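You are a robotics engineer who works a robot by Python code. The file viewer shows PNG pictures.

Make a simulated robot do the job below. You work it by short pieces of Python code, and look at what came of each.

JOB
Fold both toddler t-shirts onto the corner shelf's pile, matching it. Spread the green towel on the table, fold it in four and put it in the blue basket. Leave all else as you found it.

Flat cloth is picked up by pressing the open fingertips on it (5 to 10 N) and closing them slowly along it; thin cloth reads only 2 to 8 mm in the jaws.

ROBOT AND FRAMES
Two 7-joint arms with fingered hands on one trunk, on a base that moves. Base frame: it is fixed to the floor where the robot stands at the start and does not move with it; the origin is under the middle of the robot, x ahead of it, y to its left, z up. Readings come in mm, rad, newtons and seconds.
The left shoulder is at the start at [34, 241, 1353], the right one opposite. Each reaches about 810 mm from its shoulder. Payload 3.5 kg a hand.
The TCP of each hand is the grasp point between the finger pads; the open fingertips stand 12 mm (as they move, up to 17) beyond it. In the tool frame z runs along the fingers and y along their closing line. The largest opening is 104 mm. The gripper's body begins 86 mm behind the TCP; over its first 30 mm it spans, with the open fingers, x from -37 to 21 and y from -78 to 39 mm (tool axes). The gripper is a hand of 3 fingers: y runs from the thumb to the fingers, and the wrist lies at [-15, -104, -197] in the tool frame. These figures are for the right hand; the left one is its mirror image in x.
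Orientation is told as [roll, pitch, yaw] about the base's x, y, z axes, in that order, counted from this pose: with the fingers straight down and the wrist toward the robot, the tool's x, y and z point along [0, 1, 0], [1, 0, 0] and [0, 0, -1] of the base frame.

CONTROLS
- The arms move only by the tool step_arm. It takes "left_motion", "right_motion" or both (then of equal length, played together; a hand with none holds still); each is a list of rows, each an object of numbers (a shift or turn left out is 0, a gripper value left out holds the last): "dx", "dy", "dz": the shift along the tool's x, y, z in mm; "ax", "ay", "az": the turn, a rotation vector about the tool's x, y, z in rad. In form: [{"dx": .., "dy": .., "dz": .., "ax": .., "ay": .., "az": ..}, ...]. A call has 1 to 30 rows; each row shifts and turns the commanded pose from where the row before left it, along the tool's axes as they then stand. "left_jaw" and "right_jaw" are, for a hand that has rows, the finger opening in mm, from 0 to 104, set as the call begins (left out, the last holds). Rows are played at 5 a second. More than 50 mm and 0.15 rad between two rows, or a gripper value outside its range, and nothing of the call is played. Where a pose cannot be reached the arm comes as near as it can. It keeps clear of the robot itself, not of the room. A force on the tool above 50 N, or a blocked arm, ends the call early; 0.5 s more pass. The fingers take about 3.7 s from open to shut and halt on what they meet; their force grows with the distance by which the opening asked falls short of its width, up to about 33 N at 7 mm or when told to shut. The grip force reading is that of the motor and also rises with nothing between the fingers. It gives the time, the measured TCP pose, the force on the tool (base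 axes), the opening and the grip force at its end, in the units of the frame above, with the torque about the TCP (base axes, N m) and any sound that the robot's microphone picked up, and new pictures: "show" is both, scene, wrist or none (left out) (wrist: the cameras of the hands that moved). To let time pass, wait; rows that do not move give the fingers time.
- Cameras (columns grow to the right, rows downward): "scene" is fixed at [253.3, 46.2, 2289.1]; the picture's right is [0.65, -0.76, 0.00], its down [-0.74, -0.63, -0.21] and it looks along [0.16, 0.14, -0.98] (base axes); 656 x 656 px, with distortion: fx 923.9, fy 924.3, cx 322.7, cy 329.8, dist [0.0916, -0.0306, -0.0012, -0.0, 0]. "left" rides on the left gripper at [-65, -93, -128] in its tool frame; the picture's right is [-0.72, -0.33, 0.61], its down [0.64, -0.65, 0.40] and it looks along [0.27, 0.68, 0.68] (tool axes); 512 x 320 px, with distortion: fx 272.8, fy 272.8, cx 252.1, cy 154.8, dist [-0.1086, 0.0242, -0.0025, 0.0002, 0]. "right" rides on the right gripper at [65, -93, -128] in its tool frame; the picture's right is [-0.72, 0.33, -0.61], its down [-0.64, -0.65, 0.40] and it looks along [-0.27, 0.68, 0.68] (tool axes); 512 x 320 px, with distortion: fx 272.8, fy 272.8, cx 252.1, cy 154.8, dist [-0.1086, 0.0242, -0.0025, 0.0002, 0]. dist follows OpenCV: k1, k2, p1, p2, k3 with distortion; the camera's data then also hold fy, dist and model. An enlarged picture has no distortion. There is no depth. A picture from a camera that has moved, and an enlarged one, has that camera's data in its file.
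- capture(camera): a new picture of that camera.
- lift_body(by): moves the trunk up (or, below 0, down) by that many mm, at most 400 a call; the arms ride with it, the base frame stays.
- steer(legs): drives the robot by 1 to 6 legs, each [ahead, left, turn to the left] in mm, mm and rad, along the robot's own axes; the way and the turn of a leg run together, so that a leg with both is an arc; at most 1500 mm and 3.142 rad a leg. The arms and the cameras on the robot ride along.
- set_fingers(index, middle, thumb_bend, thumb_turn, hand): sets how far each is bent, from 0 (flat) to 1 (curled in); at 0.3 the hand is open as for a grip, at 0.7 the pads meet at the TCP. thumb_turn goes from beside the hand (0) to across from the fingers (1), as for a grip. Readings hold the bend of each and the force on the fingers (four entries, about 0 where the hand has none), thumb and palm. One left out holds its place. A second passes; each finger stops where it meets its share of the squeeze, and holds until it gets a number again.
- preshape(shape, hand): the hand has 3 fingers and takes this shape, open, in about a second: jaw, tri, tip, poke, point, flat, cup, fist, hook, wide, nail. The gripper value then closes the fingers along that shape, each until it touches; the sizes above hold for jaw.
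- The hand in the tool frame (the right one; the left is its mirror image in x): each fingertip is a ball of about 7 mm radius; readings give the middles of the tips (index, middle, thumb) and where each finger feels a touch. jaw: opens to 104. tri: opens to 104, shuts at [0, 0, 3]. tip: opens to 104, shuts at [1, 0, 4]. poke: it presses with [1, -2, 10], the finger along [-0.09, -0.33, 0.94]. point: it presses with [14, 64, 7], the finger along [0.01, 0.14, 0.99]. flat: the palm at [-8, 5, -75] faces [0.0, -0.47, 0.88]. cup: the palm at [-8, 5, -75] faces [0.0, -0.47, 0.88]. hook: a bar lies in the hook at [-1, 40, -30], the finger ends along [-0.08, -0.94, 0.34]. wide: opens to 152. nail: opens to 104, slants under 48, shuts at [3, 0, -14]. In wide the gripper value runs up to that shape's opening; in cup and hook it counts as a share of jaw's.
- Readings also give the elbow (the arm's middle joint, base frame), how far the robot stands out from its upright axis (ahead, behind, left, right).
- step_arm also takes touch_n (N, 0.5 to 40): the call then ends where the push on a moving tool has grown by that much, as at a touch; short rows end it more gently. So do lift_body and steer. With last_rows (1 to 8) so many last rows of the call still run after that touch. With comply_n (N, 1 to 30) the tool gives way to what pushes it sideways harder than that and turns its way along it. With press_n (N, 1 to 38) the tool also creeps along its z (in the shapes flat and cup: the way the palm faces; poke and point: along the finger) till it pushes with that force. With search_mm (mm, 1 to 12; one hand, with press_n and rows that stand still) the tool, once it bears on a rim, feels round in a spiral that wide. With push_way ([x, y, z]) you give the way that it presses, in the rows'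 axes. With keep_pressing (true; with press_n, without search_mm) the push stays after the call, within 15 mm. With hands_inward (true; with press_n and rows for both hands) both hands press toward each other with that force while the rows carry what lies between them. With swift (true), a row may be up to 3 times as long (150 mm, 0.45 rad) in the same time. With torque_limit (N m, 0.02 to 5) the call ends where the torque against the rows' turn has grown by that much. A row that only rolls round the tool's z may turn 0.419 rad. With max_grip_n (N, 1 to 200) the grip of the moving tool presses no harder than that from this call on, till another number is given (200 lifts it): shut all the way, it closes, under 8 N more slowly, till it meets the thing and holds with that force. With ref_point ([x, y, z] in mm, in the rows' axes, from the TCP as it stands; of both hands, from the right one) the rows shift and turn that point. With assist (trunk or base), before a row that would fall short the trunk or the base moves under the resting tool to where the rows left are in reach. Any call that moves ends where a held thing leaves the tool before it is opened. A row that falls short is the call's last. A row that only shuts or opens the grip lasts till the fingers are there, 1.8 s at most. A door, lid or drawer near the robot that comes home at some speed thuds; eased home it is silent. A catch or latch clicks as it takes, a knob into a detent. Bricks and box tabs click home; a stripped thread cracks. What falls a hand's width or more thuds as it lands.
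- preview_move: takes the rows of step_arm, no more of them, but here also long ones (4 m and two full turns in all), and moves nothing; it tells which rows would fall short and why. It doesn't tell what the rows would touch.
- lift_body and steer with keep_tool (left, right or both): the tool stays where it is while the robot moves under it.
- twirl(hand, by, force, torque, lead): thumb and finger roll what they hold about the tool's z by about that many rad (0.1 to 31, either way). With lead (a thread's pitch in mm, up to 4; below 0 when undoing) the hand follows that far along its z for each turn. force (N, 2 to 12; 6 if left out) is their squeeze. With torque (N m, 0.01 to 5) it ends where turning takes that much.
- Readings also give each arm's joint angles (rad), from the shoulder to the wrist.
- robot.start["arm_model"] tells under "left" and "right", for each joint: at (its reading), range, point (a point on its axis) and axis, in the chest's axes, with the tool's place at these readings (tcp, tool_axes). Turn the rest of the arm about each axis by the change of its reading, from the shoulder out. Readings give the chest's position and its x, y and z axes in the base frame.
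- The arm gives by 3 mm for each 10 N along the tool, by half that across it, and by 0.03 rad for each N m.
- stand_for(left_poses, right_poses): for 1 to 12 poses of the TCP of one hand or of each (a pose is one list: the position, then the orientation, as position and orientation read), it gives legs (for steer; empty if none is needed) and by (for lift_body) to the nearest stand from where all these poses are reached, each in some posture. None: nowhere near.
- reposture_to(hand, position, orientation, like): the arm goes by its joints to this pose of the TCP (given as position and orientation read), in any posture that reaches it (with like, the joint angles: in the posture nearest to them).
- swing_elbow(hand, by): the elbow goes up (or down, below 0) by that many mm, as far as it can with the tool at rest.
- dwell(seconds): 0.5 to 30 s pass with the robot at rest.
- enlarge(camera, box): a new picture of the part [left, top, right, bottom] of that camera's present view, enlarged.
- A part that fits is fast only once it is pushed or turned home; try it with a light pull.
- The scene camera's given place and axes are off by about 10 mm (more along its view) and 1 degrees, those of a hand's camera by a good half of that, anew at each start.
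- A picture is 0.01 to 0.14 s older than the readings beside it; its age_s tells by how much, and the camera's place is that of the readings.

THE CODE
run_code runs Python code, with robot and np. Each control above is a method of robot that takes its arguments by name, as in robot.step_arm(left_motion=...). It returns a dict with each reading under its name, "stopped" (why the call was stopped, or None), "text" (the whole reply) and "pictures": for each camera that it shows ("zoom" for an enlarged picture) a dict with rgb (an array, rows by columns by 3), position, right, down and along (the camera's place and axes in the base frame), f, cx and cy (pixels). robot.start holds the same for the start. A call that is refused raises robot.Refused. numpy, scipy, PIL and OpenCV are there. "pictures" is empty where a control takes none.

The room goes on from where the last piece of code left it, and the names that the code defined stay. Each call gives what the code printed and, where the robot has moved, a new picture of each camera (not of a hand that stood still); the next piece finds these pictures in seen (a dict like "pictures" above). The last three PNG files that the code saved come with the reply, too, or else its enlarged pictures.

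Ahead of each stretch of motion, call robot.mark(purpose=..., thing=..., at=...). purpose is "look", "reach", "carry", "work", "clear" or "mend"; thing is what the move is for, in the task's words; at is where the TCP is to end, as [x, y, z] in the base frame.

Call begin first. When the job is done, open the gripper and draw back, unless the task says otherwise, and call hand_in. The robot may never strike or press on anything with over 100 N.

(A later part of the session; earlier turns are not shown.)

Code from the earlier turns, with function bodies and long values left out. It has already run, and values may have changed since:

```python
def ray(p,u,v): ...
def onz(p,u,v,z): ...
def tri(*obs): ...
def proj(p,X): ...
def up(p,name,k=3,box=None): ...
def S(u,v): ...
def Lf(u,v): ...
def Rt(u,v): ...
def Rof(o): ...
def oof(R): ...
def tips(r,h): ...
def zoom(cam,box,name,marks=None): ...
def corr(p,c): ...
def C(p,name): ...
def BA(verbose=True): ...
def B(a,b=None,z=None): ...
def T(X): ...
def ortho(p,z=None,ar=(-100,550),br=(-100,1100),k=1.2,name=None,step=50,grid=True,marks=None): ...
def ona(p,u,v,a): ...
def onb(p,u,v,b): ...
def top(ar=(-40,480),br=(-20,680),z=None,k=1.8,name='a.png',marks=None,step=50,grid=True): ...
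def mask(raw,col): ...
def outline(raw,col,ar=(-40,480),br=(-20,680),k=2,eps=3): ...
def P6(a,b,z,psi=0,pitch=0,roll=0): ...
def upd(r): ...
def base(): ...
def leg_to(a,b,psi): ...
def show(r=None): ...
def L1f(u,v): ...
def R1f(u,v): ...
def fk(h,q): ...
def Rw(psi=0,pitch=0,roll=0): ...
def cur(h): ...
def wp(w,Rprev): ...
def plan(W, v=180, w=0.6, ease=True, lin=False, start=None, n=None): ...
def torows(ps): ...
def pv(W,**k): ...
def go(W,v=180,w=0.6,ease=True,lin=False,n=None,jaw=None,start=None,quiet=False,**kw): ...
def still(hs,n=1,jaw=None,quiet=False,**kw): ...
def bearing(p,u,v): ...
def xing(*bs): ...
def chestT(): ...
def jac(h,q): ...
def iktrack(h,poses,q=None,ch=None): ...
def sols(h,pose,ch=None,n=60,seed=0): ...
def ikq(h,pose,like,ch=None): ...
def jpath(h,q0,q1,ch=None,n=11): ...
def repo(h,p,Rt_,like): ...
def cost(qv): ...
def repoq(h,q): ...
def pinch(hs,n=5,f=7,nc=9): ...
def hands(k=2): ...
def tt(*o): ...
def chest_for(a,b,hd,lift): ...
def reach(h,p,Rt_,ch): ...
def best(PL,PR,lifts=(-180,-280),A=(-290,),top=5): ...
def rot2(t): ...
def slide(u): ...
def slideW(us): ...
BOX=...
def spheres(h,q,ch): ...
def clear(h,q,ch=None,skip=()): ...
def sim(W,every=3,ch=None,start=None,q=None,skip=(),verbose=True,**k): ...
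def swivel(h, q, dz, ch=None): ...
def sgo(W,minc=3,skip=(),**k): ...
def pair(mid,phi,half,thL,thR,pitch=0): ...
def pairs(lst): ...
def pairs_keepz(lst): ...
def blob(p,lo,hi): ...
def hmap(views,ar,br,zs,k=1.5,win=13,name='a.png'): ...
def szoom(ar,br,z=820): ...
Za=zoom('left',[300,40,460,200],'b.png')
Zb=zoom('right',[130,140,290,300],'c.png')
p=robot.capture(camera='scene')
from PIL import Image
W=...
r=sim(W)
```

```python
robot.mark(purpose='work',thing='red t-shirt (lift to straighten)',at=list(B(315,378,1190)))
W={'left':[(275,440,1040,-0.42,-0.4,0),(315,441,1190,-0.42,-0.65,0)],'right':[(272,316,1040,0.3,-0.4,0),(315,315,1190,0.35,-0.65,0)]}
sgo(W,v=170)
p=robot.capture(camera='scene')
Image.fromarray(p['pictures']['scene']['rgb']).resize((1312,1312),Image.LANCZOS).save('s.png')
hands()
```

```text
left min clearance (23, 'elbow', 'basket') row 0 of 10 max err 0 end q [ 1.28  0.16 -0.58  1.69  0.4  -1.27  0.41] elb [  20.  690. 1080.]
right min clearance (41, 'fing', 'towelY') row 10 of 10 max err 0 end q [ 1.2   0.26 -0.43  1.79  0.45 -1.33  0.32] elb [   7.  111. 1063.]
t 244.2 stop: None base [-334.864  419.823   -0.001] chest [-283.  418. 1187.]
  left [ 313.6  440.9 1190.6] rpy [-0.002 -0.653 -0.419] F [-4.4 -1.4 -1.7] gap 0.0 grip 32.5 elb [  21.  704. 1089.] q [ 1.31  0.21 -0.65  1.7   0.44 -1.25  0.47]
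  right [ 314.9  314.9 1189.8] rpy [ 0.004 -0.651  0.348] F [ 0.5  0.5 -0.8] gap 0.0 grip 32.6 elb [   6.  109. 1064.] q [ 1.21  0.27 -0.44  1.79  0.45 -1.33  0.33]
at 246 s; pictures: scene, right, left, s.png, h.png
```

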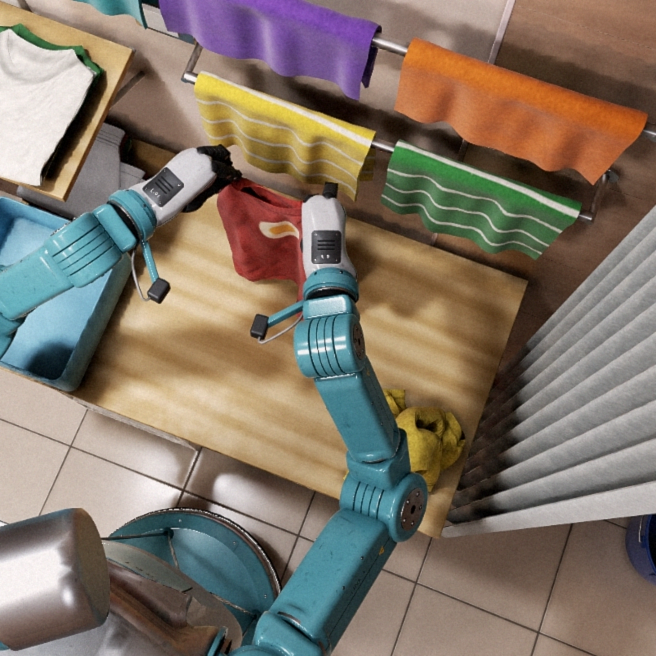

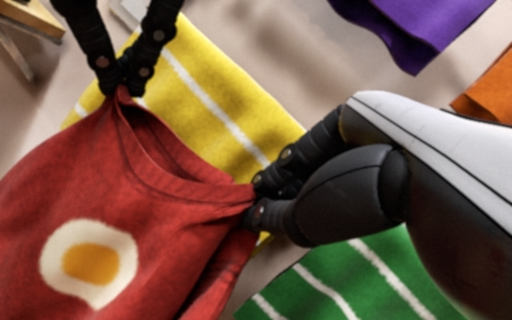

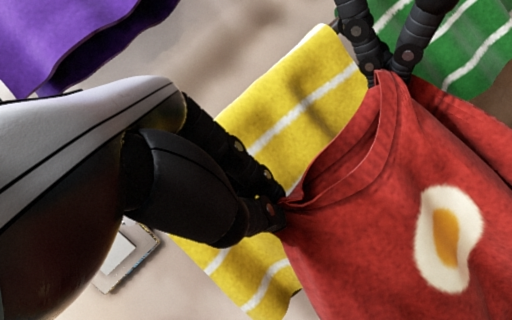

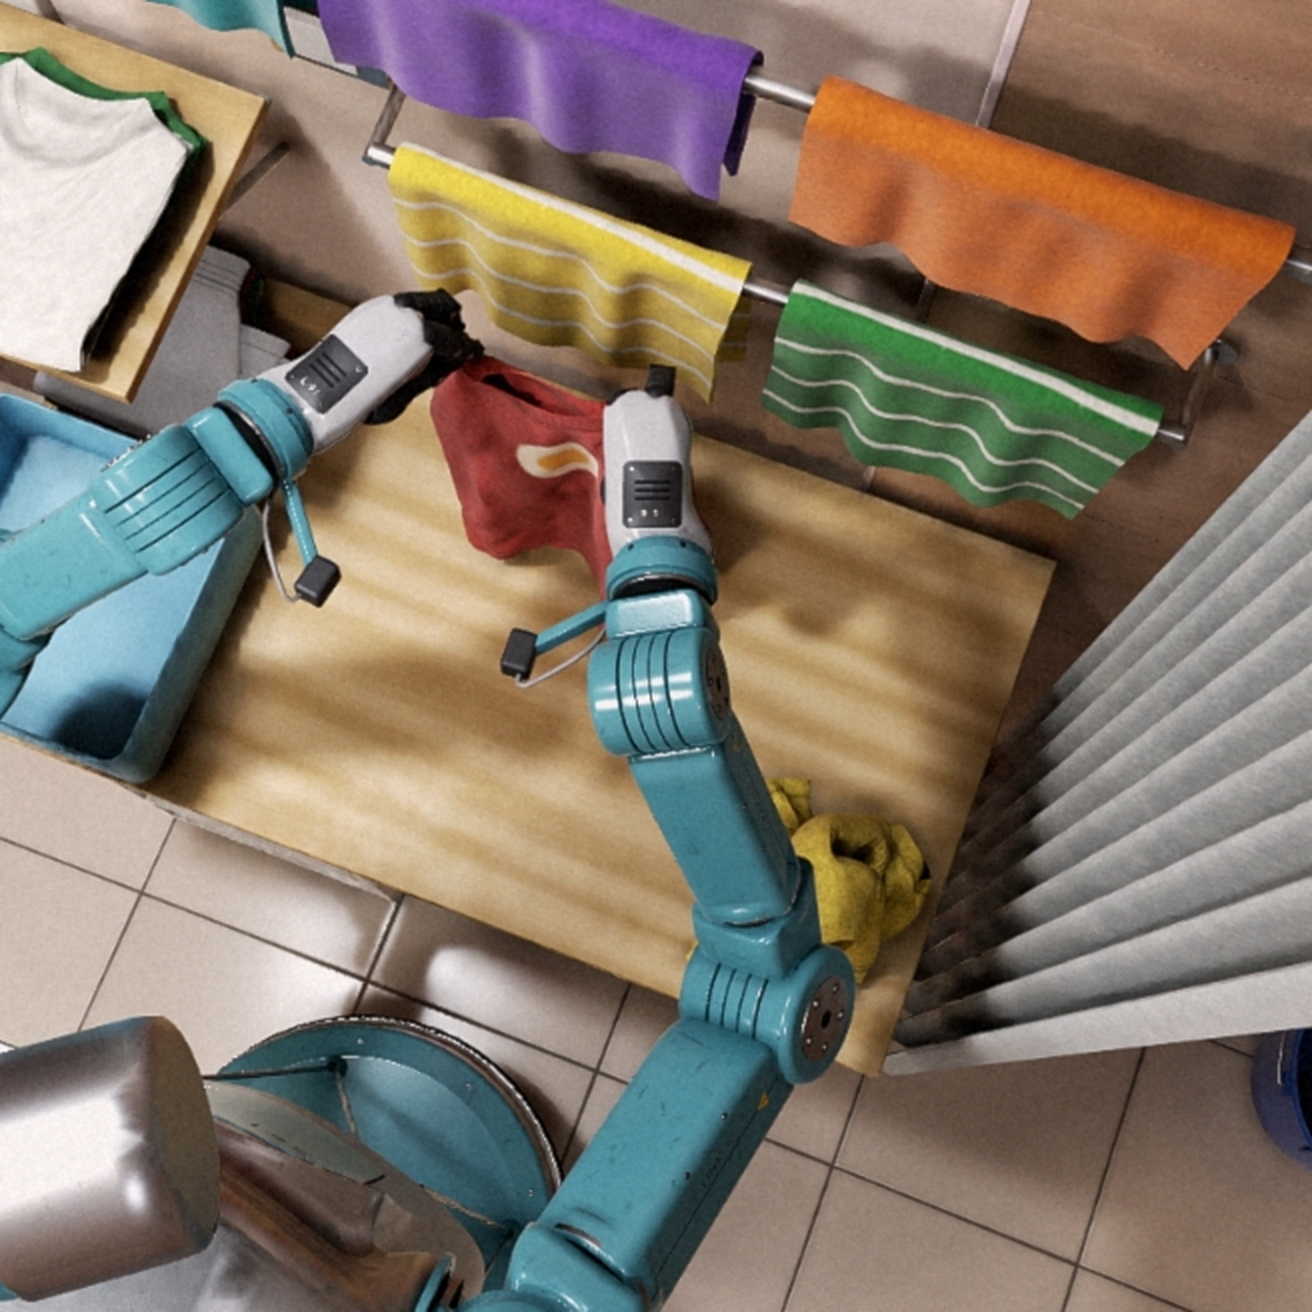

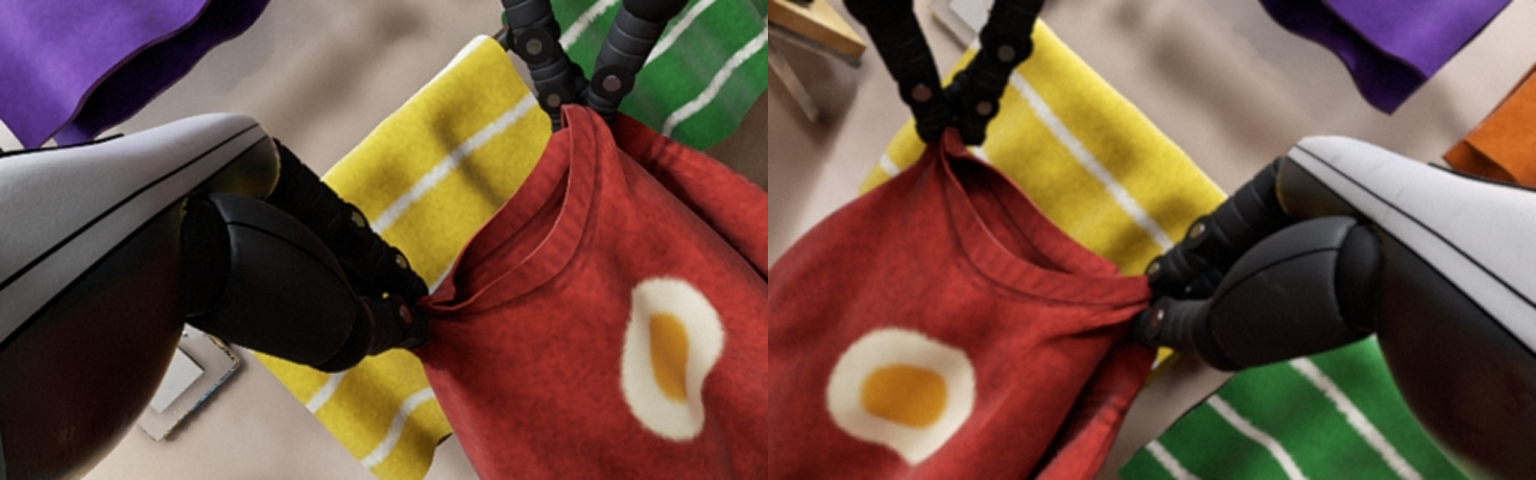

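```python
def lay(pf,af=-42,zf=818):
    L=[(338,441,1192,-0.42,-0.65,0),(290,441,1145,-0.42,-0.65,0),(150,441,1005,-0.42,-0.65,0),(30,441,880,-0.42,(pf-0.65)/2,0),(af,441,zf,-0.42,pf,0)]
    R=[(a,315,z,0.38,p,r) for a,b,z,ps,p,r in L]
    return {'left':L,'right':R}
for pf in (-0.5,-0.8):
    W=lay(pf)
    sim(W,every=5)
    print(pv(W))
zoom('scene',[190,150,370,330],'z.png')
```

```text
left min clearance (20, 'fing', 'towelY') row 1 of 17 max err 0 end q [-0.02  0.55 -1.17  2.34 -0.86 -1.01  1.01] elb [-297.  794.  915.]
   0 [ 314.  441. 1191.] elb [  21.  704. 1089.] q [ 1.31  0.21 -0.65  1.69  0.43 -1.25  0.47] err 0 0.0 (41, 'fing', 'towelY')
   5 [ 244.  441. 1099.] elb [ -24.  731. 1012.] q [ 1.01  0.3  -0.72  2.06  0.25 -1.28  0.6 ] err 0 0.0 (48, 'elbow', 'basket')
   10 [121. 441. 975.] elb [-136.  764.  930.] q [ 0.55  0.43 -0.91  2.4  -0.18 -1.24  0.74] err 0 0.0 (61, 'fore', 'basket')
   15 [ -2. 441. 851.] elb [-265.  790.  911.] q [ 0.09  0.53 -1.12  2.39 -0.71 -1.05  0.93] err 0 0.0 (106, 'thumb', 'unit')
   17 [-42. 441. 818.] elb [-297.  794.  915.] q [-0.02  0.55 -1.17  2.34 -0.86 -1.01  1.01] err 0 0.0 (101, 'hand', 'table')
right min clearance (20, 'fing', 'towelY') row 1 of 17 max err 8 end q [-0.56  0.49 -0.54  2.44 -0.61 -0.56  0.65] elb [-421.   50.  960.]
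   0 [ 315.  315. 1190.] elb [   6.  109. 1064.] q [ 1.2   0.27 -0.44  1.79  0.45 -1.33  0.33] err 0 0.0 (40, 'fing', 'towelY')
   5 [ 244.  315. 1099.] elb [-57.  80. 985.] q [ 0.86  0.37 -0.44  2.15  0.37 -1.3   0.4 ] err 0 0.0 (93, 'elbow', 'curtain')
   10 [121. 315. 975.] elb [-208.   48.  916.] q [ 0.25  0.49 -0.51  2.5   0.02 -1.11  0.49] err 0 0.0 (157, 'fore', 'table')
   15 [ -2. 315. 851.] elb [-378.   41.  940.] q [-0.39  0.52 -0.55  2.49 -0.47 -0.69  0.6 ] err 0 0.0 (110, 'hand', 'table')
   17 [-42. 315. 818.] elb [-421.   50.  960.] q [-0.56  0.49 -0.54  2.44 -0.61 -0.56  0.65] err 0 0.0 (102, 'hand', 'table')
17 rows: left hand would fall short: row 14, 15, 16, 17 (row 14: the arm would meet the robot's body; short by 14.0 mm and 0.0 rad; the last pose is in reach with the trunk moved by 50.0 mm; with assist the robot looks for a place from which the rows are in reach)
right hand would fall short: row 11, 12, 13 (row 11: joint 4 at its end (1 is at the shoulder); short by 19.0 mm and 0.0 rad; another posture of the arm reaches the last pose; with assist the robot looks for a place from which the rows are in reach)
left fingertips at the last pose, as now bent (base frame): [[197.0, 331.0, 815.0], [191.0, 349.0, 814.0], [187.0, 339.0, 810.0]]
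right fingertips at the last pose, as now bent (base frame): [[235.0, 230.0, 816.0], [242.0, 212.0, 815.0], [232.0, 217.0, 813.0]]
{'stopped': None, 'text': "left hand would fall short: row 14, 15, 16, 17 (row 14: the arm would meet the robot's body; short by 14.0 mm and 0.0 rad; the last pose is in reach with the trunk moved by 50.0 mm; with assist the robot looks for a place from which the rows are in reach)\nright hand would fall short: row 11, 12, 13 (row 11: joint 4 at its end (1 is at the shoulder); short by 19.0 mm and 0.0 rad; another posture of the arm reaches the last pose; with assist the robot looks for a place from which the rows are in reach)\nleft fingertips at the last pose, as now bent (base frame): [[197.0, 331.0, 815.0], [191.0, 349.0, 814.0], [187.0, 339.0, 810.0]]\nright fingertips at the last pose, as now bent (base frame): [[235.0, 230.0, 816.0], [242.0, 212.0, 815.0], [232.0, 217.0, 813.0]]", 'left hand would fall short': "row 14, 15, 16, 17 (row 14: the arm would meet the robot's body; short by 14.0 mm and 0.0 rad; the last pose is in reach with the trunk moved by 50.0 mm; with assist the robot looks for a place from which the rows are in reach)", 'right hand would fall short': 'row 11, 12, 13 (row 11: joint 4 at its end (1 is at the shoulder); short by 19.0 mm and 0.0 rad; another posture of the arm reaches the last pose; with assist the robot looks for a place from which the rows are in reach)', 'left fingertips at the last pose, as now bent (base frame)': [[197.0, 331.0, 815.0], [191.0, 349.0, 814.0], [187.0, 339.0, 810.0]], 'right fingertips at the last pose, as now bent (base frame)': [[235.0, 230.0, 816.0], [242.0, 212.0, 815.0], [232.0, 217.0, 813.0]], 'pictures': {}}
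left min clearance (20, 'fing', 'towelY') row 1 of 17 max err 0 end q [-0.21  0.55 -1.06  2.15 -1.52 -0.72  1.52] elb [-344.  795.  926.]
   0 [ 314.  441. 1191.] elb [  21.  704. 1089.] q [ 1.31  0.21 -0.65  1.69  0.43 -1.25  0.47] err 0 0.0 (41, 'fing', 'towelY')
   5 [ 244.  441. 1099.] elb [ -24.  731. 1012.] q [ 1.01  0.3  -0.72  2.06  0.25 -1.28  0.6 ] err 0 0.0 (48, 'elbow', 'basket')
   10 [121. 441. 975.] elb [-143.  767.  928.] q [ 0.52  0.44 -0.91  2.4  -0.23 -1.19  0.76] err 0 0.0 (64, 'fore', 'basket')
   15 [ -2. 441. 851.] elb [-309.  794.  917.] q [-0.08  0.54 -1.04  2.28 -1.13 -0.77  1.21] err 0 0.0 (97, 'thumb', 'unit')
   17 [-42. 441. 818.] elb [-344.  795.  926.] q [-0.21  0.55 -1.06  2.15 -1.52 -0.72  1.52] err 0 0.0 (102, 'hand', 'table')
right min clearance (20, 'fing', 'towelY') row 1 of 17 max err 3 end q [-0.78  0.12 -0.24  2.23 -0.79  0.18  0.64] elb [-486.  149.  982.]
   0 [ 315.  315. 1190.] elb [   6.  109. 1064.] q [ 1.2   0.27 -0.44  1.79  0.45 -1.33  0.33] err 0 0.0 (40, 'fing', 'towelY')
   5 [ 244.  315. 1099.] elb [-57.  80. 985.] q [ 0.86  0.37 -0.44  2.15  0.37 -1.3   0.4 ] err 0 0.0 (93, 'elbow', 'curtain')
   10 [121. 315. 975.] elb [-218.   47.  915.] q [ 0.22  0.5  -0.5   2.5  -0.02 -1.04  0.5 ] err 0 0.0 (160, 'fore', 'table')
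   15 [ -2. 315. 851.] elb [-436.   87.  953.] q [-0.59  0.34 -0.38  2.36 -0.67 -0.21  0.66] err 0 0.0 (104, 'hand', 'table')
   17 [-42. 315. 818.] elb [-486.  149.  982.] q [-0.78  0.12 -0.24  2.23 -0.79  0.18  0.64] err 0 0.0 (104, 'hand', 'table')
17 rows: left hand would fall short: row 15, 16, 17 (row 15: the arm would meet the robot's body; short by 35.0 mm and 0.035 rad; another posture of the arm reaches the last pose; with assist the robot looks for a place from which the rows are in reach)
left fingertips at the last pose, as now bent (base frame): [[197.0, 331.0, 817.0], [192.0, 348.0, 814.0], [189.0, 339.0, 809.0]]
right fingertips at the last pose, as now bent (base frame): [[234.0, 230.0, 819.0], [242.0, 213.0, 816.0], [233.0, 218.0, 812.0]]
{'stopped': None, 'text': "left hand would fall short: row 15, 16, 17 (row 15: the arm would meet the robot's body; short by 35.0 mm and 0.035 rad; another posture of the arm reaches the last pose; with assist the robot looks for a place from which the rows are in reach)\nleft fingertips at the last pose, as now bent (base frame): [[197.0, 331.0, 817.0], [192.0, 348.0, 814.0], [189.0, 339.0, 809.0]]\nright fingertips at the last pose, as now bent (base frame): [[234.0, 230.0, 819.0], [242.0, 213.0, 816.0], [233.0, 218.0, 812.0]]", 'left hand would fall short': "row 15, 16, 17 (row 15: the arm would meet the robot's body; short by 35.0 mm and 0.035 rad; another posture of the arm reaches the last pose; with assist the robot looks for a place from which the rows are in reach)", 'left fingertips at the last pose, as now bent (base frame)': [[197.0, 331.0, 817.0], [192.0, 348.0, 814.0], [189.0, 339.0, 809.0]], 'right fingertips at the last pose, as now bent (base frame)': [[234.0, 230.0, 819.0], [242.0, 213.0, 816.0], [233.0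, 218.0, 812.0]], 'pictures': {}}
at 247 s; pictures: scene, z.png
```

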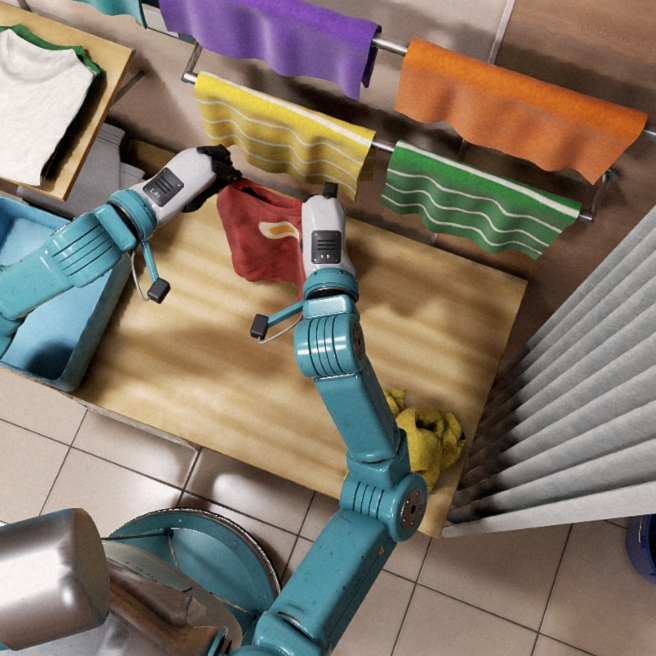

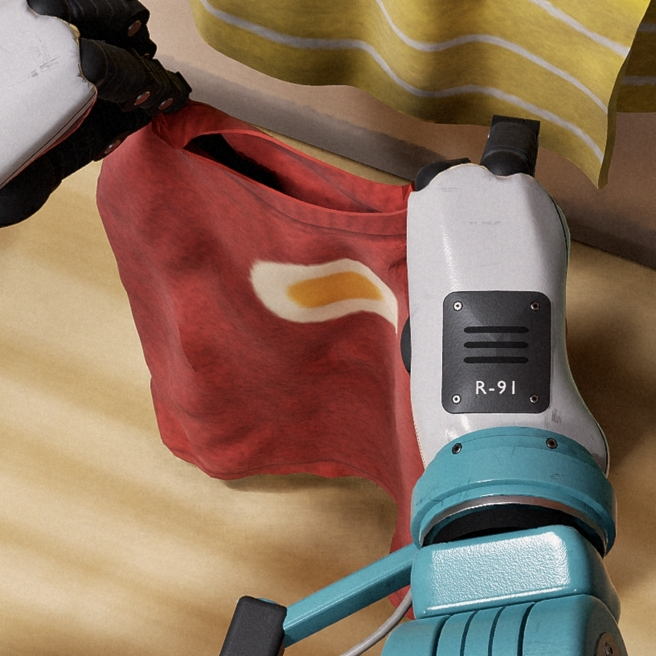

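```python
raw=top((150,450),(200,560),z=815,k=3,name='a.png')
zoom('left',[300,60,512,320],'zl.png')
zoom('right',[0,80,300,320],'zr.png')
```

```text
at 247 s; pictures: a.png, zl.png, zr.png
```

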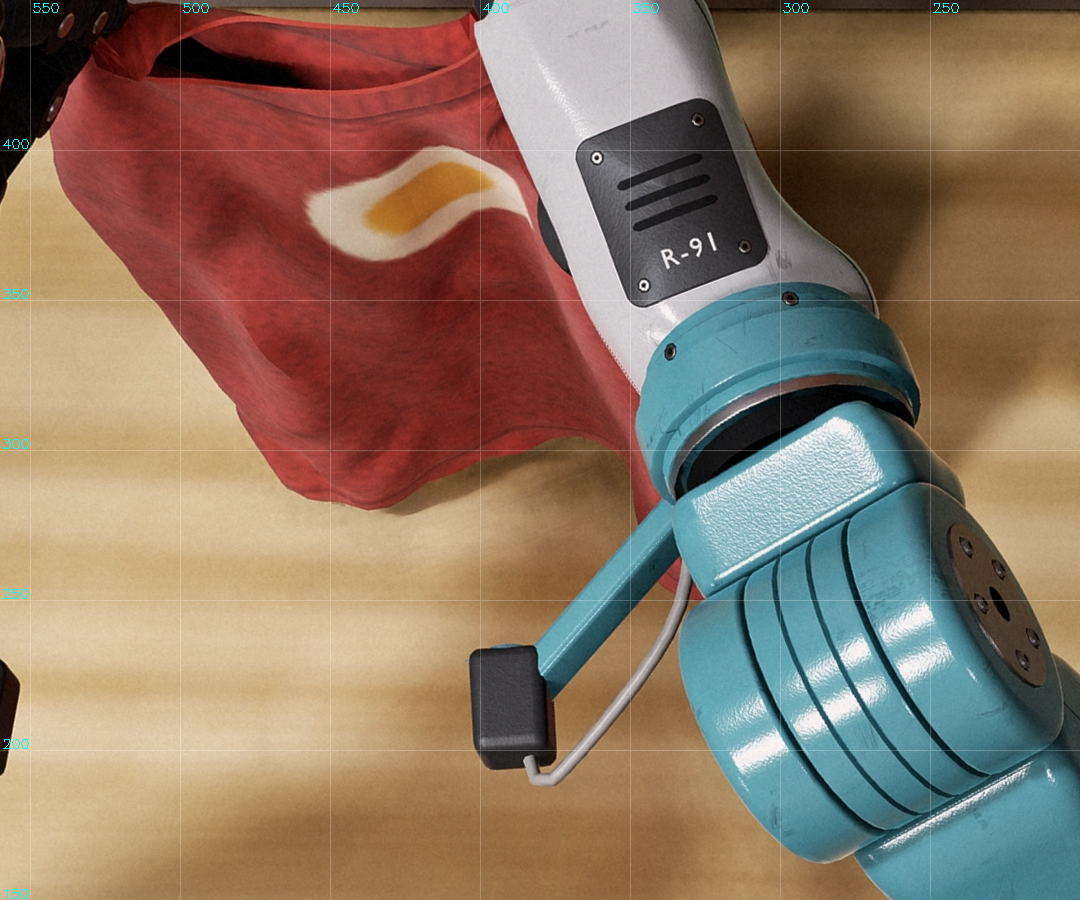

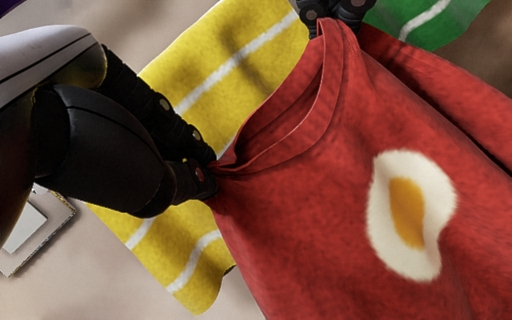

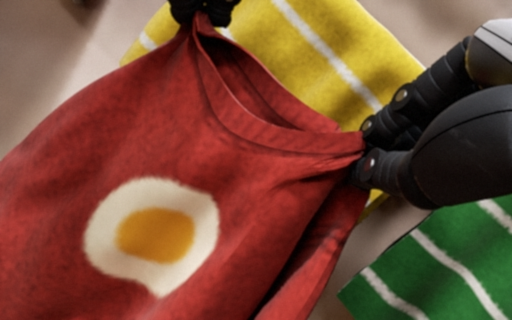

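```python
def lay(pf,af,zf,bc=405):
    L=[(338,bc+63,1178,-0.38,-0.65,0),(290,bc+63,1138,-0.38,-0.65,0),(150,bc+63,1000,-0.38,-0.6,0),(af+45,bc+63,zf+50,-0.38,(pf-0.6)/2,0),(af,bc+63,zf,-0.38,pf,0)]
    R=[(a,bc-63,z,0.38,p,r) for a,b,z,ps,p,r in L]
    return {'left':L,'right':R}
for pf in (-0.5,-0.8):
    W=lay(pf,0,840)
    sim(W,every=50)
    pv(W)
```

```text
left min clearance (21, 'fing', 'towelY') row 2 of 16 max err 0 end q [ 0.05  0.59 -1.06  2.4  -0.68 -1.05  0.95] elb [-273.  807.  920.]
   0 [ 314.  441. 1191.] elb [  21.  704. 1089.] q [ 1.31  0.21 -0.65  1.69  0.43 -1.25  0.47] err 0 0.0 (41, 'fing', 'towelY')
   16 [  0. 468. 840.] elb [-273.  807.  920.] q [ 0.05  0.59 -1.06  2.4  -0.68 -1.05  0.95] err 0 0.0 (94, 'thumb', 'unit')
right min clearance (21, 'fing', 'towelY') row 2 of 16 max err 0 end q [-0.23  0.53 -0.75  2.44 -0.56 -0.84  0.71] elb [-341.   43.  925.]
   0 [ 315.  315. 1190.] elb [   6.  109. 1064.] q [ 1.2   0.27 -0.44  1.79  0.45 -1.33  0.33] err 0 0.0 (40, 'fing', 'towelY')
   16 [  0. 342. 840.] elb [-341.   43.  925.] q [-0.23  0.53 -0.75  2.44 -0.56 -0.84  0.71] err 0 0.0 (99, 'hand', 'table')
16 rows: left hand would fall short: row 16 (row 16: the arm would meet the robot's body; short by 17.0 mm and 0.017 rad; the last pose is in reach with the trunk moved by 50.0 mm; with assist the robot looks for a place from which the rows are in reach)
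left fingertips at the last pose, as now bent (base frame): [[228.0, 371.0, 837.0], [221.0, 388.0, 836.0], [217.0, 378.0, 832.0]]
right fingertips at the last pose, as now bent (base frame): [[265.0, 269.0, 838.0], [272.0, 252.0, 837.0], [262.0, 256.0, 834.0]]
left min clearance (21, 'fing', 'towelY') row 2 of 16 max err 0 end q [-0.18  0.58 -0.94  2.24 -1.31 -0.69  1.39] elb [-332.  804.  927.]
   0 [ 314.  441. 1191.] elb [  21.  704. 1089.] q [ 1.31  0.21 -0.65  1.69  0.43 -1.25  0.47] err 0 0.0 (41, 'fing', 'towelY')
   16 [  0. 468. 840.] elb [-332.  804.  927.] q [-0.18  0.58 -0.94  2.24 -1.31 -0.69  1.39] err 0 0.0 (82, 'thumb', 'unit')
right min clearance (21, 'fing', 'towelY') row 2 of 16 max err 0 end q [-0.57  0.26 -0.44  2.27 -1.07 -0.14  0.98] elb [-435.  114.  944.]
   0 [ 315.  315. 1190.] elb [   6.  109. 1064.] q [ 1.2   0.27 -0.44  1.79  0.45 -1.33  0.33] err 0 0.0 (40, 'fing', 'towelY')
   16 [  0. 342. 840.] elb [-435.  114.  944.] q [-0.57  0.26 -0.44  2.27 -1.07 -0.14  0.98] err 0 0.0 (91, 'hand', 'table')
16 rows: every row is in reach
left fingertips at the last pose, as now bent (base frame): [[229.0, 371.0, 839.0], [222.0, 388.0, 836.0], [220.0, 378.0, 831.0]]
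right fingertips at the last pose, as now bent (base frame): [[265.0, 269.0, 840.0], [273.0, 252.0, 837.0], [264.0, 257.0, 834.0]]
at 247 s; pictures: scene
```

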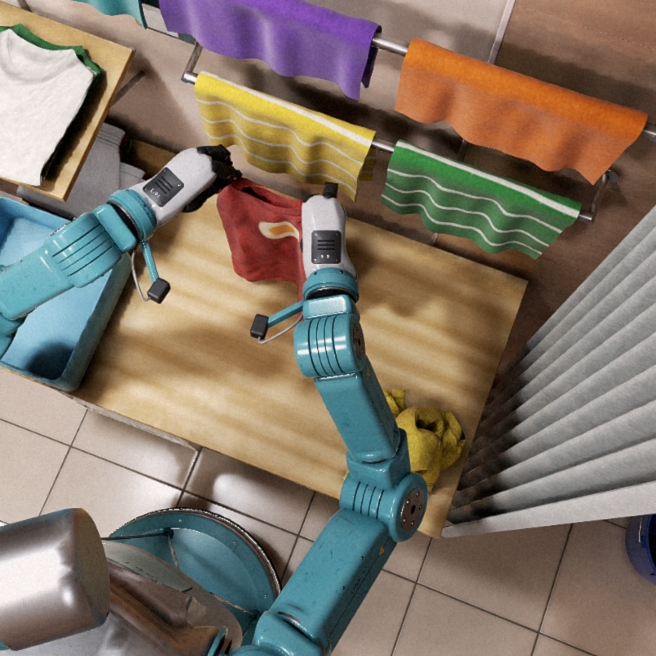

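```python
robot.mark(purpose='work',thing='red t-shirt (lay face down)',at=list(B(-75,405,840)))
bc=405;hw=65
sgo({'left':[(334,bc+hw,1195,-0.38,-0.65,0),(338,bc+hw,1177,-0.38,-0.65,0)],'right':[(334,bc-hw,1195,0.38,-0.65,0),(338,bc-hw,1177,0.38,-0.65,0)]},v=80,quiet=True)
upd(robot.steer(legs=[leg_to(-410,420,0)]));show()
L=[(205,bc+hw,1135,-0.38,-0.65,0),(75,bc+hw,1005,-0.38,-0.62,0)]
sgo({'left':L,'right':[(a,bc-hw,z,0.38,p,r) for a,b,z,ps,p,r in L]},v=130)
p=robot.capture(camera='scene')
raw=top((-100,450),(200,620),z=815,k=2,name='a.png')
```

```text
left min clearance (17, 'fing', 'towelY') row 5 of 5 max err 0 end q [ 1.29  0.25 -0.63  1.64  0.44 -1.19  0.44] elb [  18.  716. 1085.]
right min clearance (17, 'fing', 'towelY') row 5 of 5 max err 0 end q [ 1.22  0.21 -0.48  1.66  0.44 -1.23  0.29] elb [  11.  126. 1066.]
t 249.3 stop: None base [-407.711  418.46    -0.002] chest [-358.  418. 1187.]
  left [ 262.4  470.4 1177.2] rpy [-0.002 -0.653 -0.377] F [-5.1 -1.8 -1.6] gap 0.0 grip 32.7 elb [ -57.  716. 1083.] q [ 1.29  0.24 -0.62  1.64  0.44 -1.19  0.44]
  right [ 263.2  339.7 1177.5] rpy [ 0.003 -0.651  0.372] F [-0.1  0.3 -0.8] gap 0.0 grip 32.7 elb [ -63.  127. 1066.] q [ 1.22  0.21 -0.48  1.66  0.43 -1.23  0.3 ]
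left min clearance (87, 'elbow', 'basket') row 6 of 11 max err 0 end q [ 0.64  0.46 -0.79  2.39 -0.02 -1.3   0.71] elb [-188.  774.  948.]
right min clearance (92, 'fing', 'towelY') row 0 of 11 max err 0 end q [ 0.48  0.42 -0.59  2.43  0.06 -1.25  0.52] elb [-221.   71.  926.]
t 252.2 stop: None base [-408.122  418.496   -0.002] chest [-358.  418. 1188.]
  left [  75.3  469.9 1004.4] rpy [-0.    -0.623 -0.377] F [-4.4 -1.4 -0.3] gap 0.0 grip 32.6 elb [-190.  773.  947.] q [ 0.63  0.46 -0.79  2.39 -0.03 -1.29  0.71]
  right [  75.4  339.9 1004.3] rpy [ 0.002 -0.623  0.379] F [ 0.6  0.6 -1. ] gap 0.0 grip 33.1 elb [-223.   73.  924.] q [ 0.47  0.41 -0.58  2.43  0.05 -1.25  0.51]
at 253 s; pictures: scene, right, left, a.png
```

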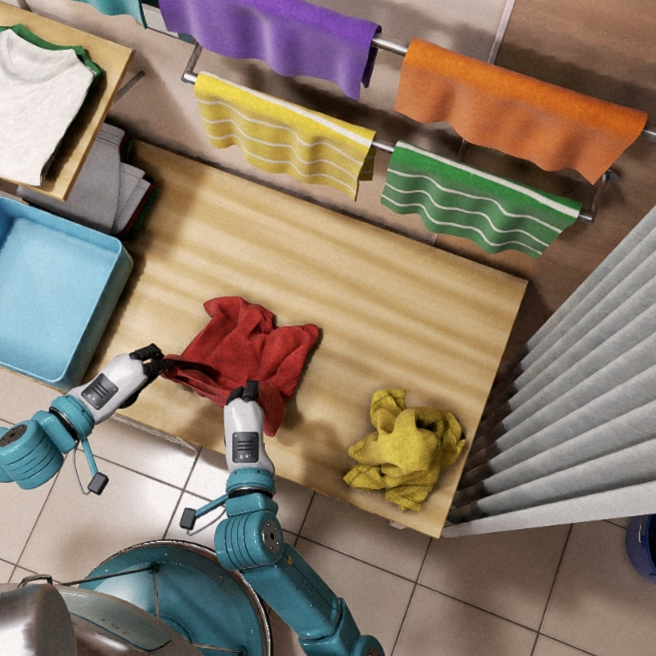

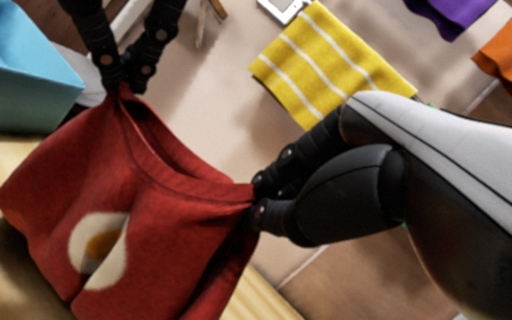

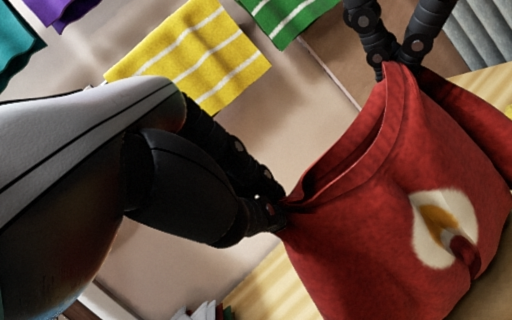

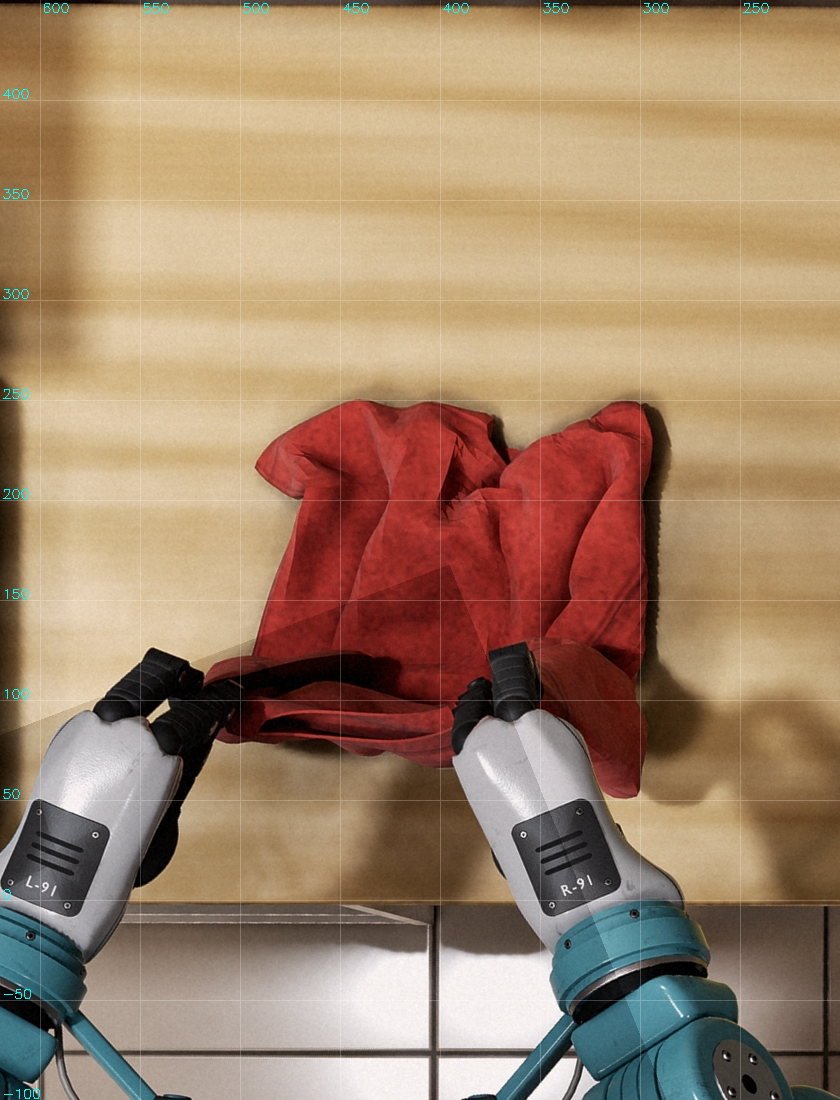

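```python
L=[(-10,bc+hw,915,-0.38,-0.7,0),(-75,bc+hw,838,-0.38,-0.8,0)]
sgo({'left':L,'right':[(a,bc-hw,z,0.38,p,r) for a,b,z,ps,p,r in L]},v=150)
p=robot.capture(camera='scene')
raw=top((-150,400),(200,620),z=815,k=2,name='a.png')
hands()
```

```text
left min clearance (116, 'fore', 'basket') row 0 of 9 max err 0 end q [-0.21  0.57 -0.91  2.23 -1.33 -0.66  1.4 ] elb [-413.  802.  928.]
right min clearance (142, 'hand', 'table') row 8 of 9 max err 0 end q [-0.58  0.23 -0.41  2.26 -1.   -0.11  0.9 ] elb [-514.  120.  945.]
t 255.7 stop: None base [-408.122  418.496   -0.002] chest [-358.  419. 1187.]
  left [-74.8 471.4 838.4] rpy [-0.002 -0.798 -0.387] F [-4.8 -2.3 -1.6] gap 0.0 grip 33.3 elb [-406.  807.  930.] q [-0.18  0.59 -0.93  2.24 -1.31 -0.68  1.41]
  right [-75.4 339.7 838.5] rpy [ 0.005 -0.796  0.376] F [0.5 0.7 0.1] gap 0.0 grip 32.7 elb [-513.  117.  945.] q [-0.58  0.24 -0.42  2.26 -0.99 -0.12  0.9 ]
at 256 s; pictures: scene, right, left, a.png, h.png
```

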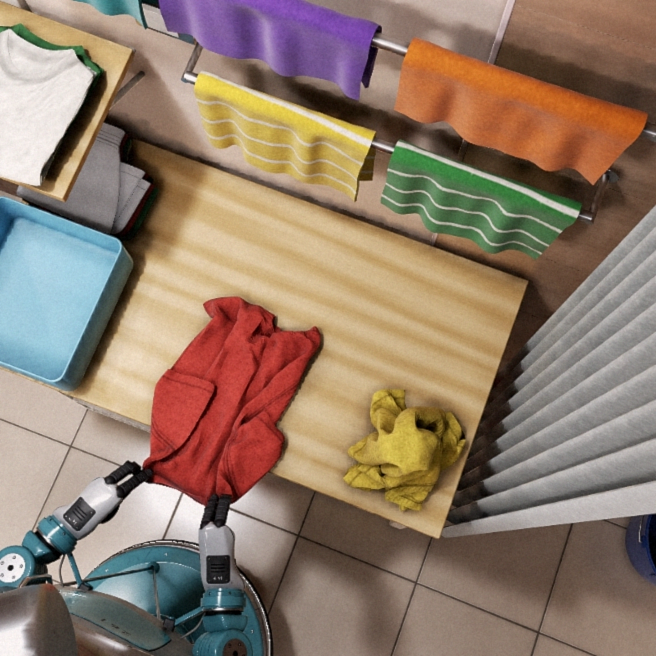

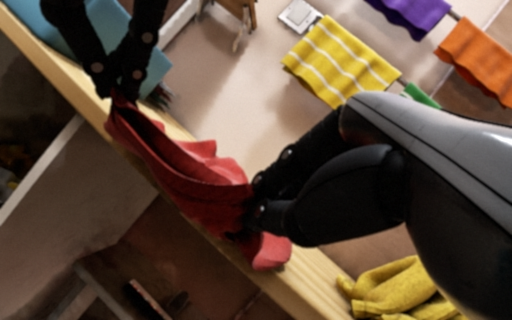

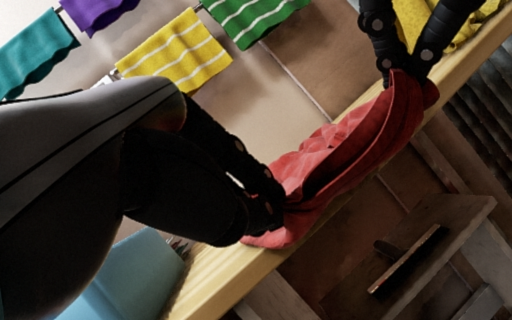

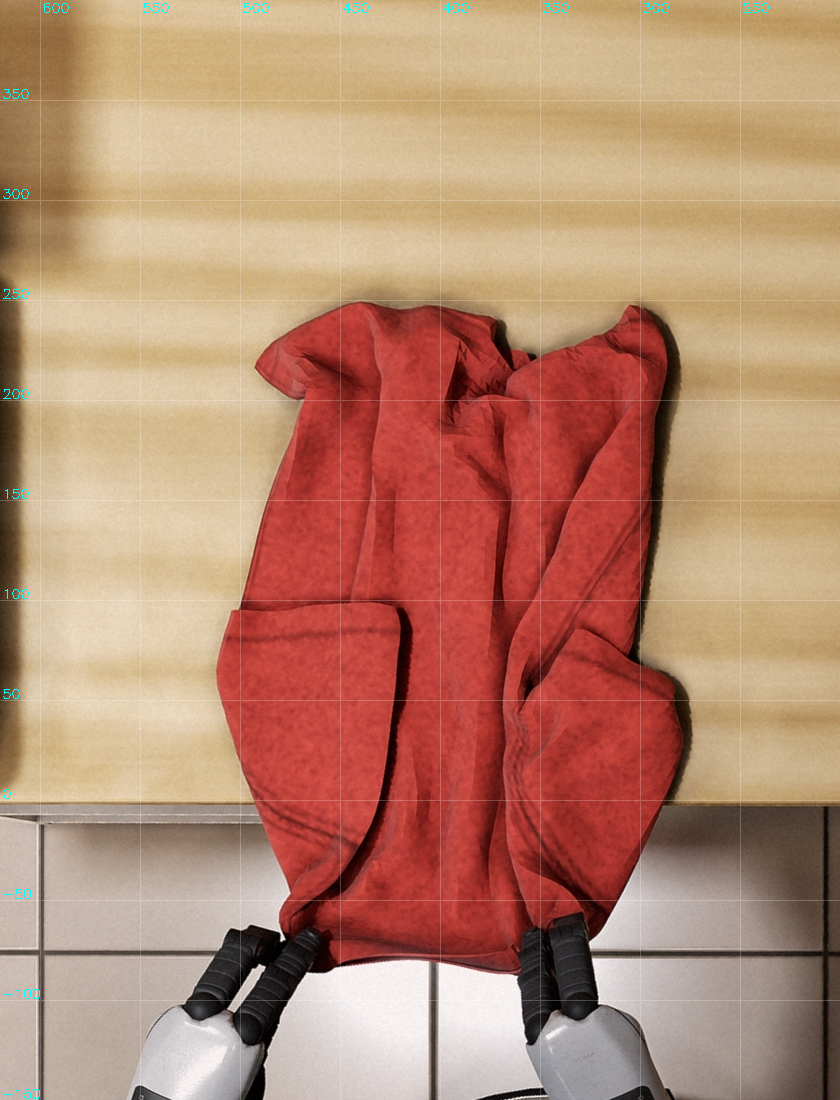

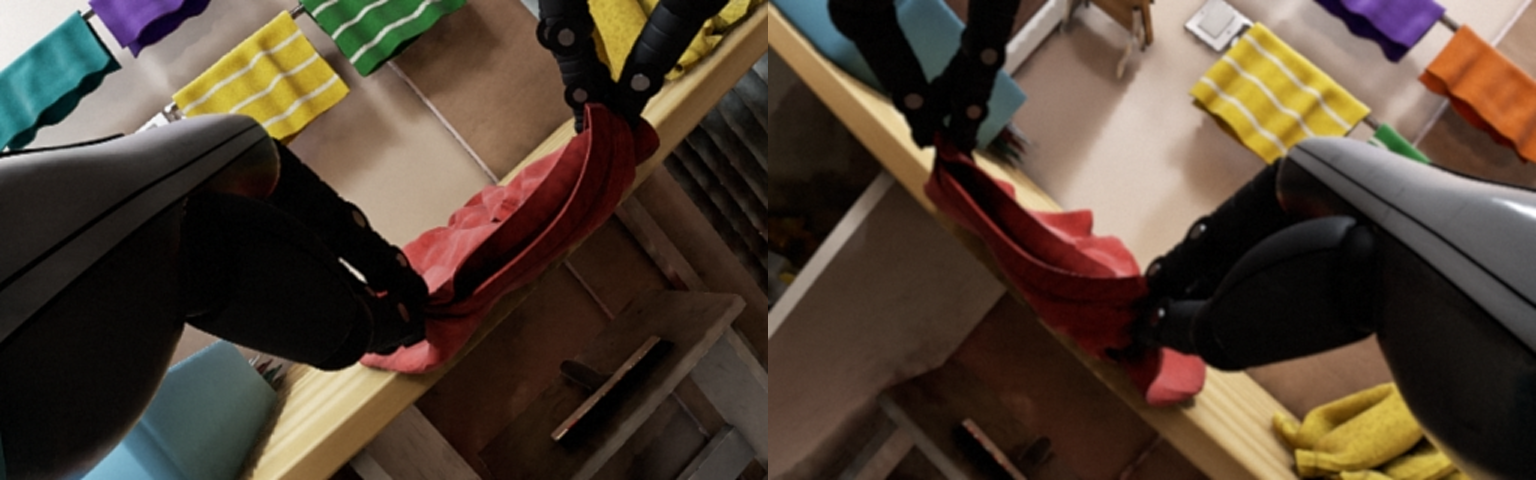

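```python
raw=top((130,290),(270,520),z=812,k=5,name='a.png',step=25)
zoom('scene',[195,280,335,400],'z.png')
```

```text
at 256 s; pictures: a.png, z.png
```

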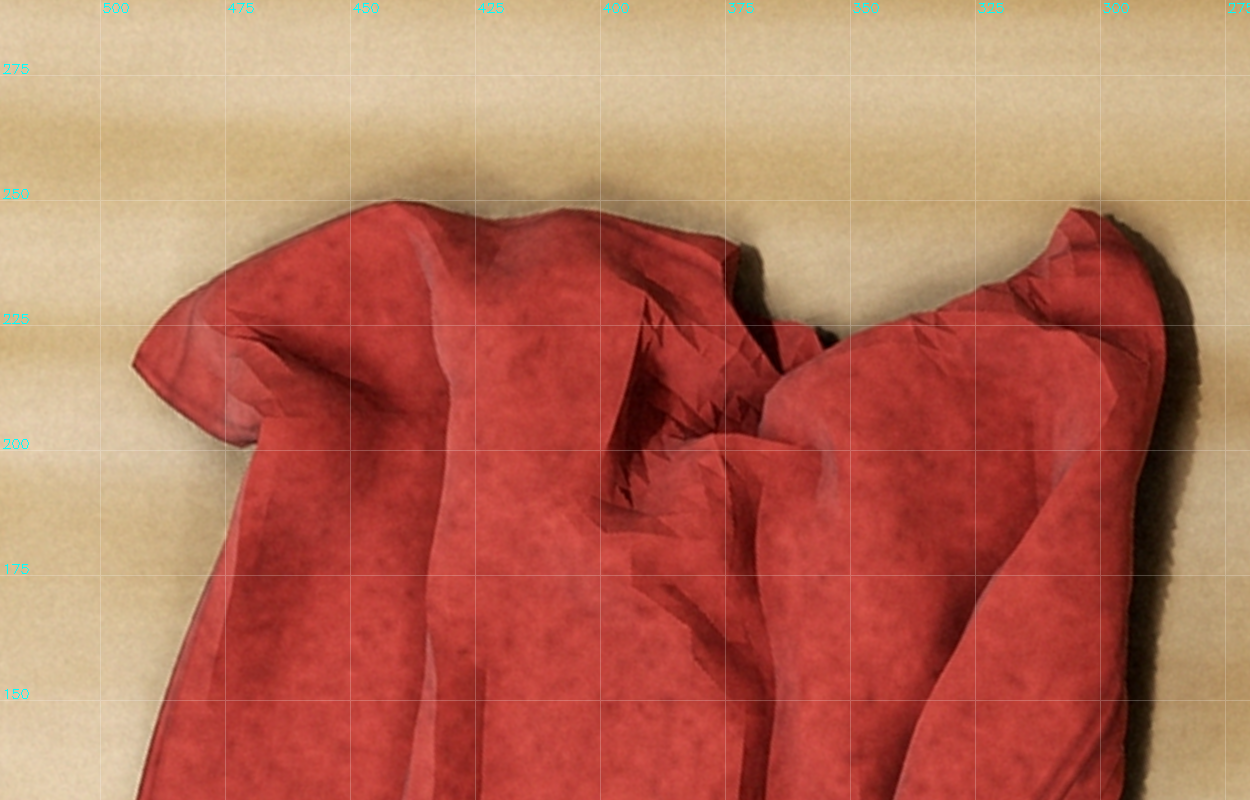

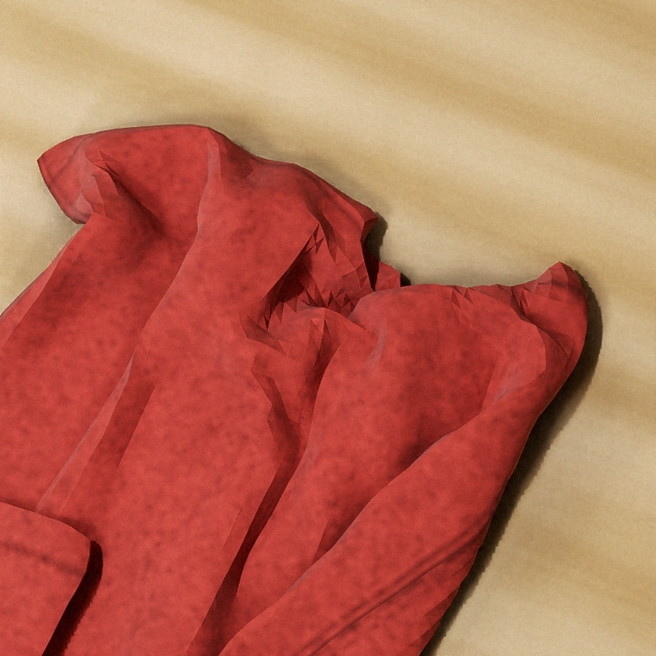

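```python
robot.mark(purpose='mend',thing='red t-shirt (shoulders back onto the table)',at=list(B(50,405,824)))
L=[(-20,bc+hw,832,-0.38,-0.7,0),(50,bc+hw,824,-0.38,-0.5,0)]
sgo({'left':L,'right':[(a,bc-hw,z,0.38,p,r) for a,b,z,ps,p,r in L]},v=100)
p=robot.capture(camera='scene')
raw=top((-50,400),(200,620),z=815,k=2.4,name='a.png')
hands()
```

```text
left min clearance (59, 'thumb', 'unit') row 8 of 8 max err 0 end q [ 0.35  0.52 -0.95  2.09 -0.34 -0.9   0.91] elb [-265.  790.  921.]
right min clearance (75, 'hand', 'table') row 7 of 8 max err 0 end q [ 0.19  0.5  -0.73  2.12 -0.24 -0.81  0.7 ] elb [-303.   51.  912.]
t 258.4 stop: None base [-408.122  418.496   -0.002] chest [-358.  418. 1187.]
  left [ 49.9 470.6 823.3] rpy [-0.    -0.497 -0.375] F [-3.7 -1.9  0. ] gap 0.0 grip 32.9 elb [-264.  790.  921.] q [ 0.35  0.52 -0.95  2.09 -0.34 -0.91  0.91]
  right [ 49.7 340.1 825.2] rpy [-0.005 -0.503  0.384] F [-0.8  0.2  0.2] gap 0.0 grip 32.7 elb [-306.   53.  910.] q [ 0.18  0.49 -0.72  2.13 -0.24 -0.81  0.68]
at 259 s; pictures: scene, right, left, a.png, h.png
```

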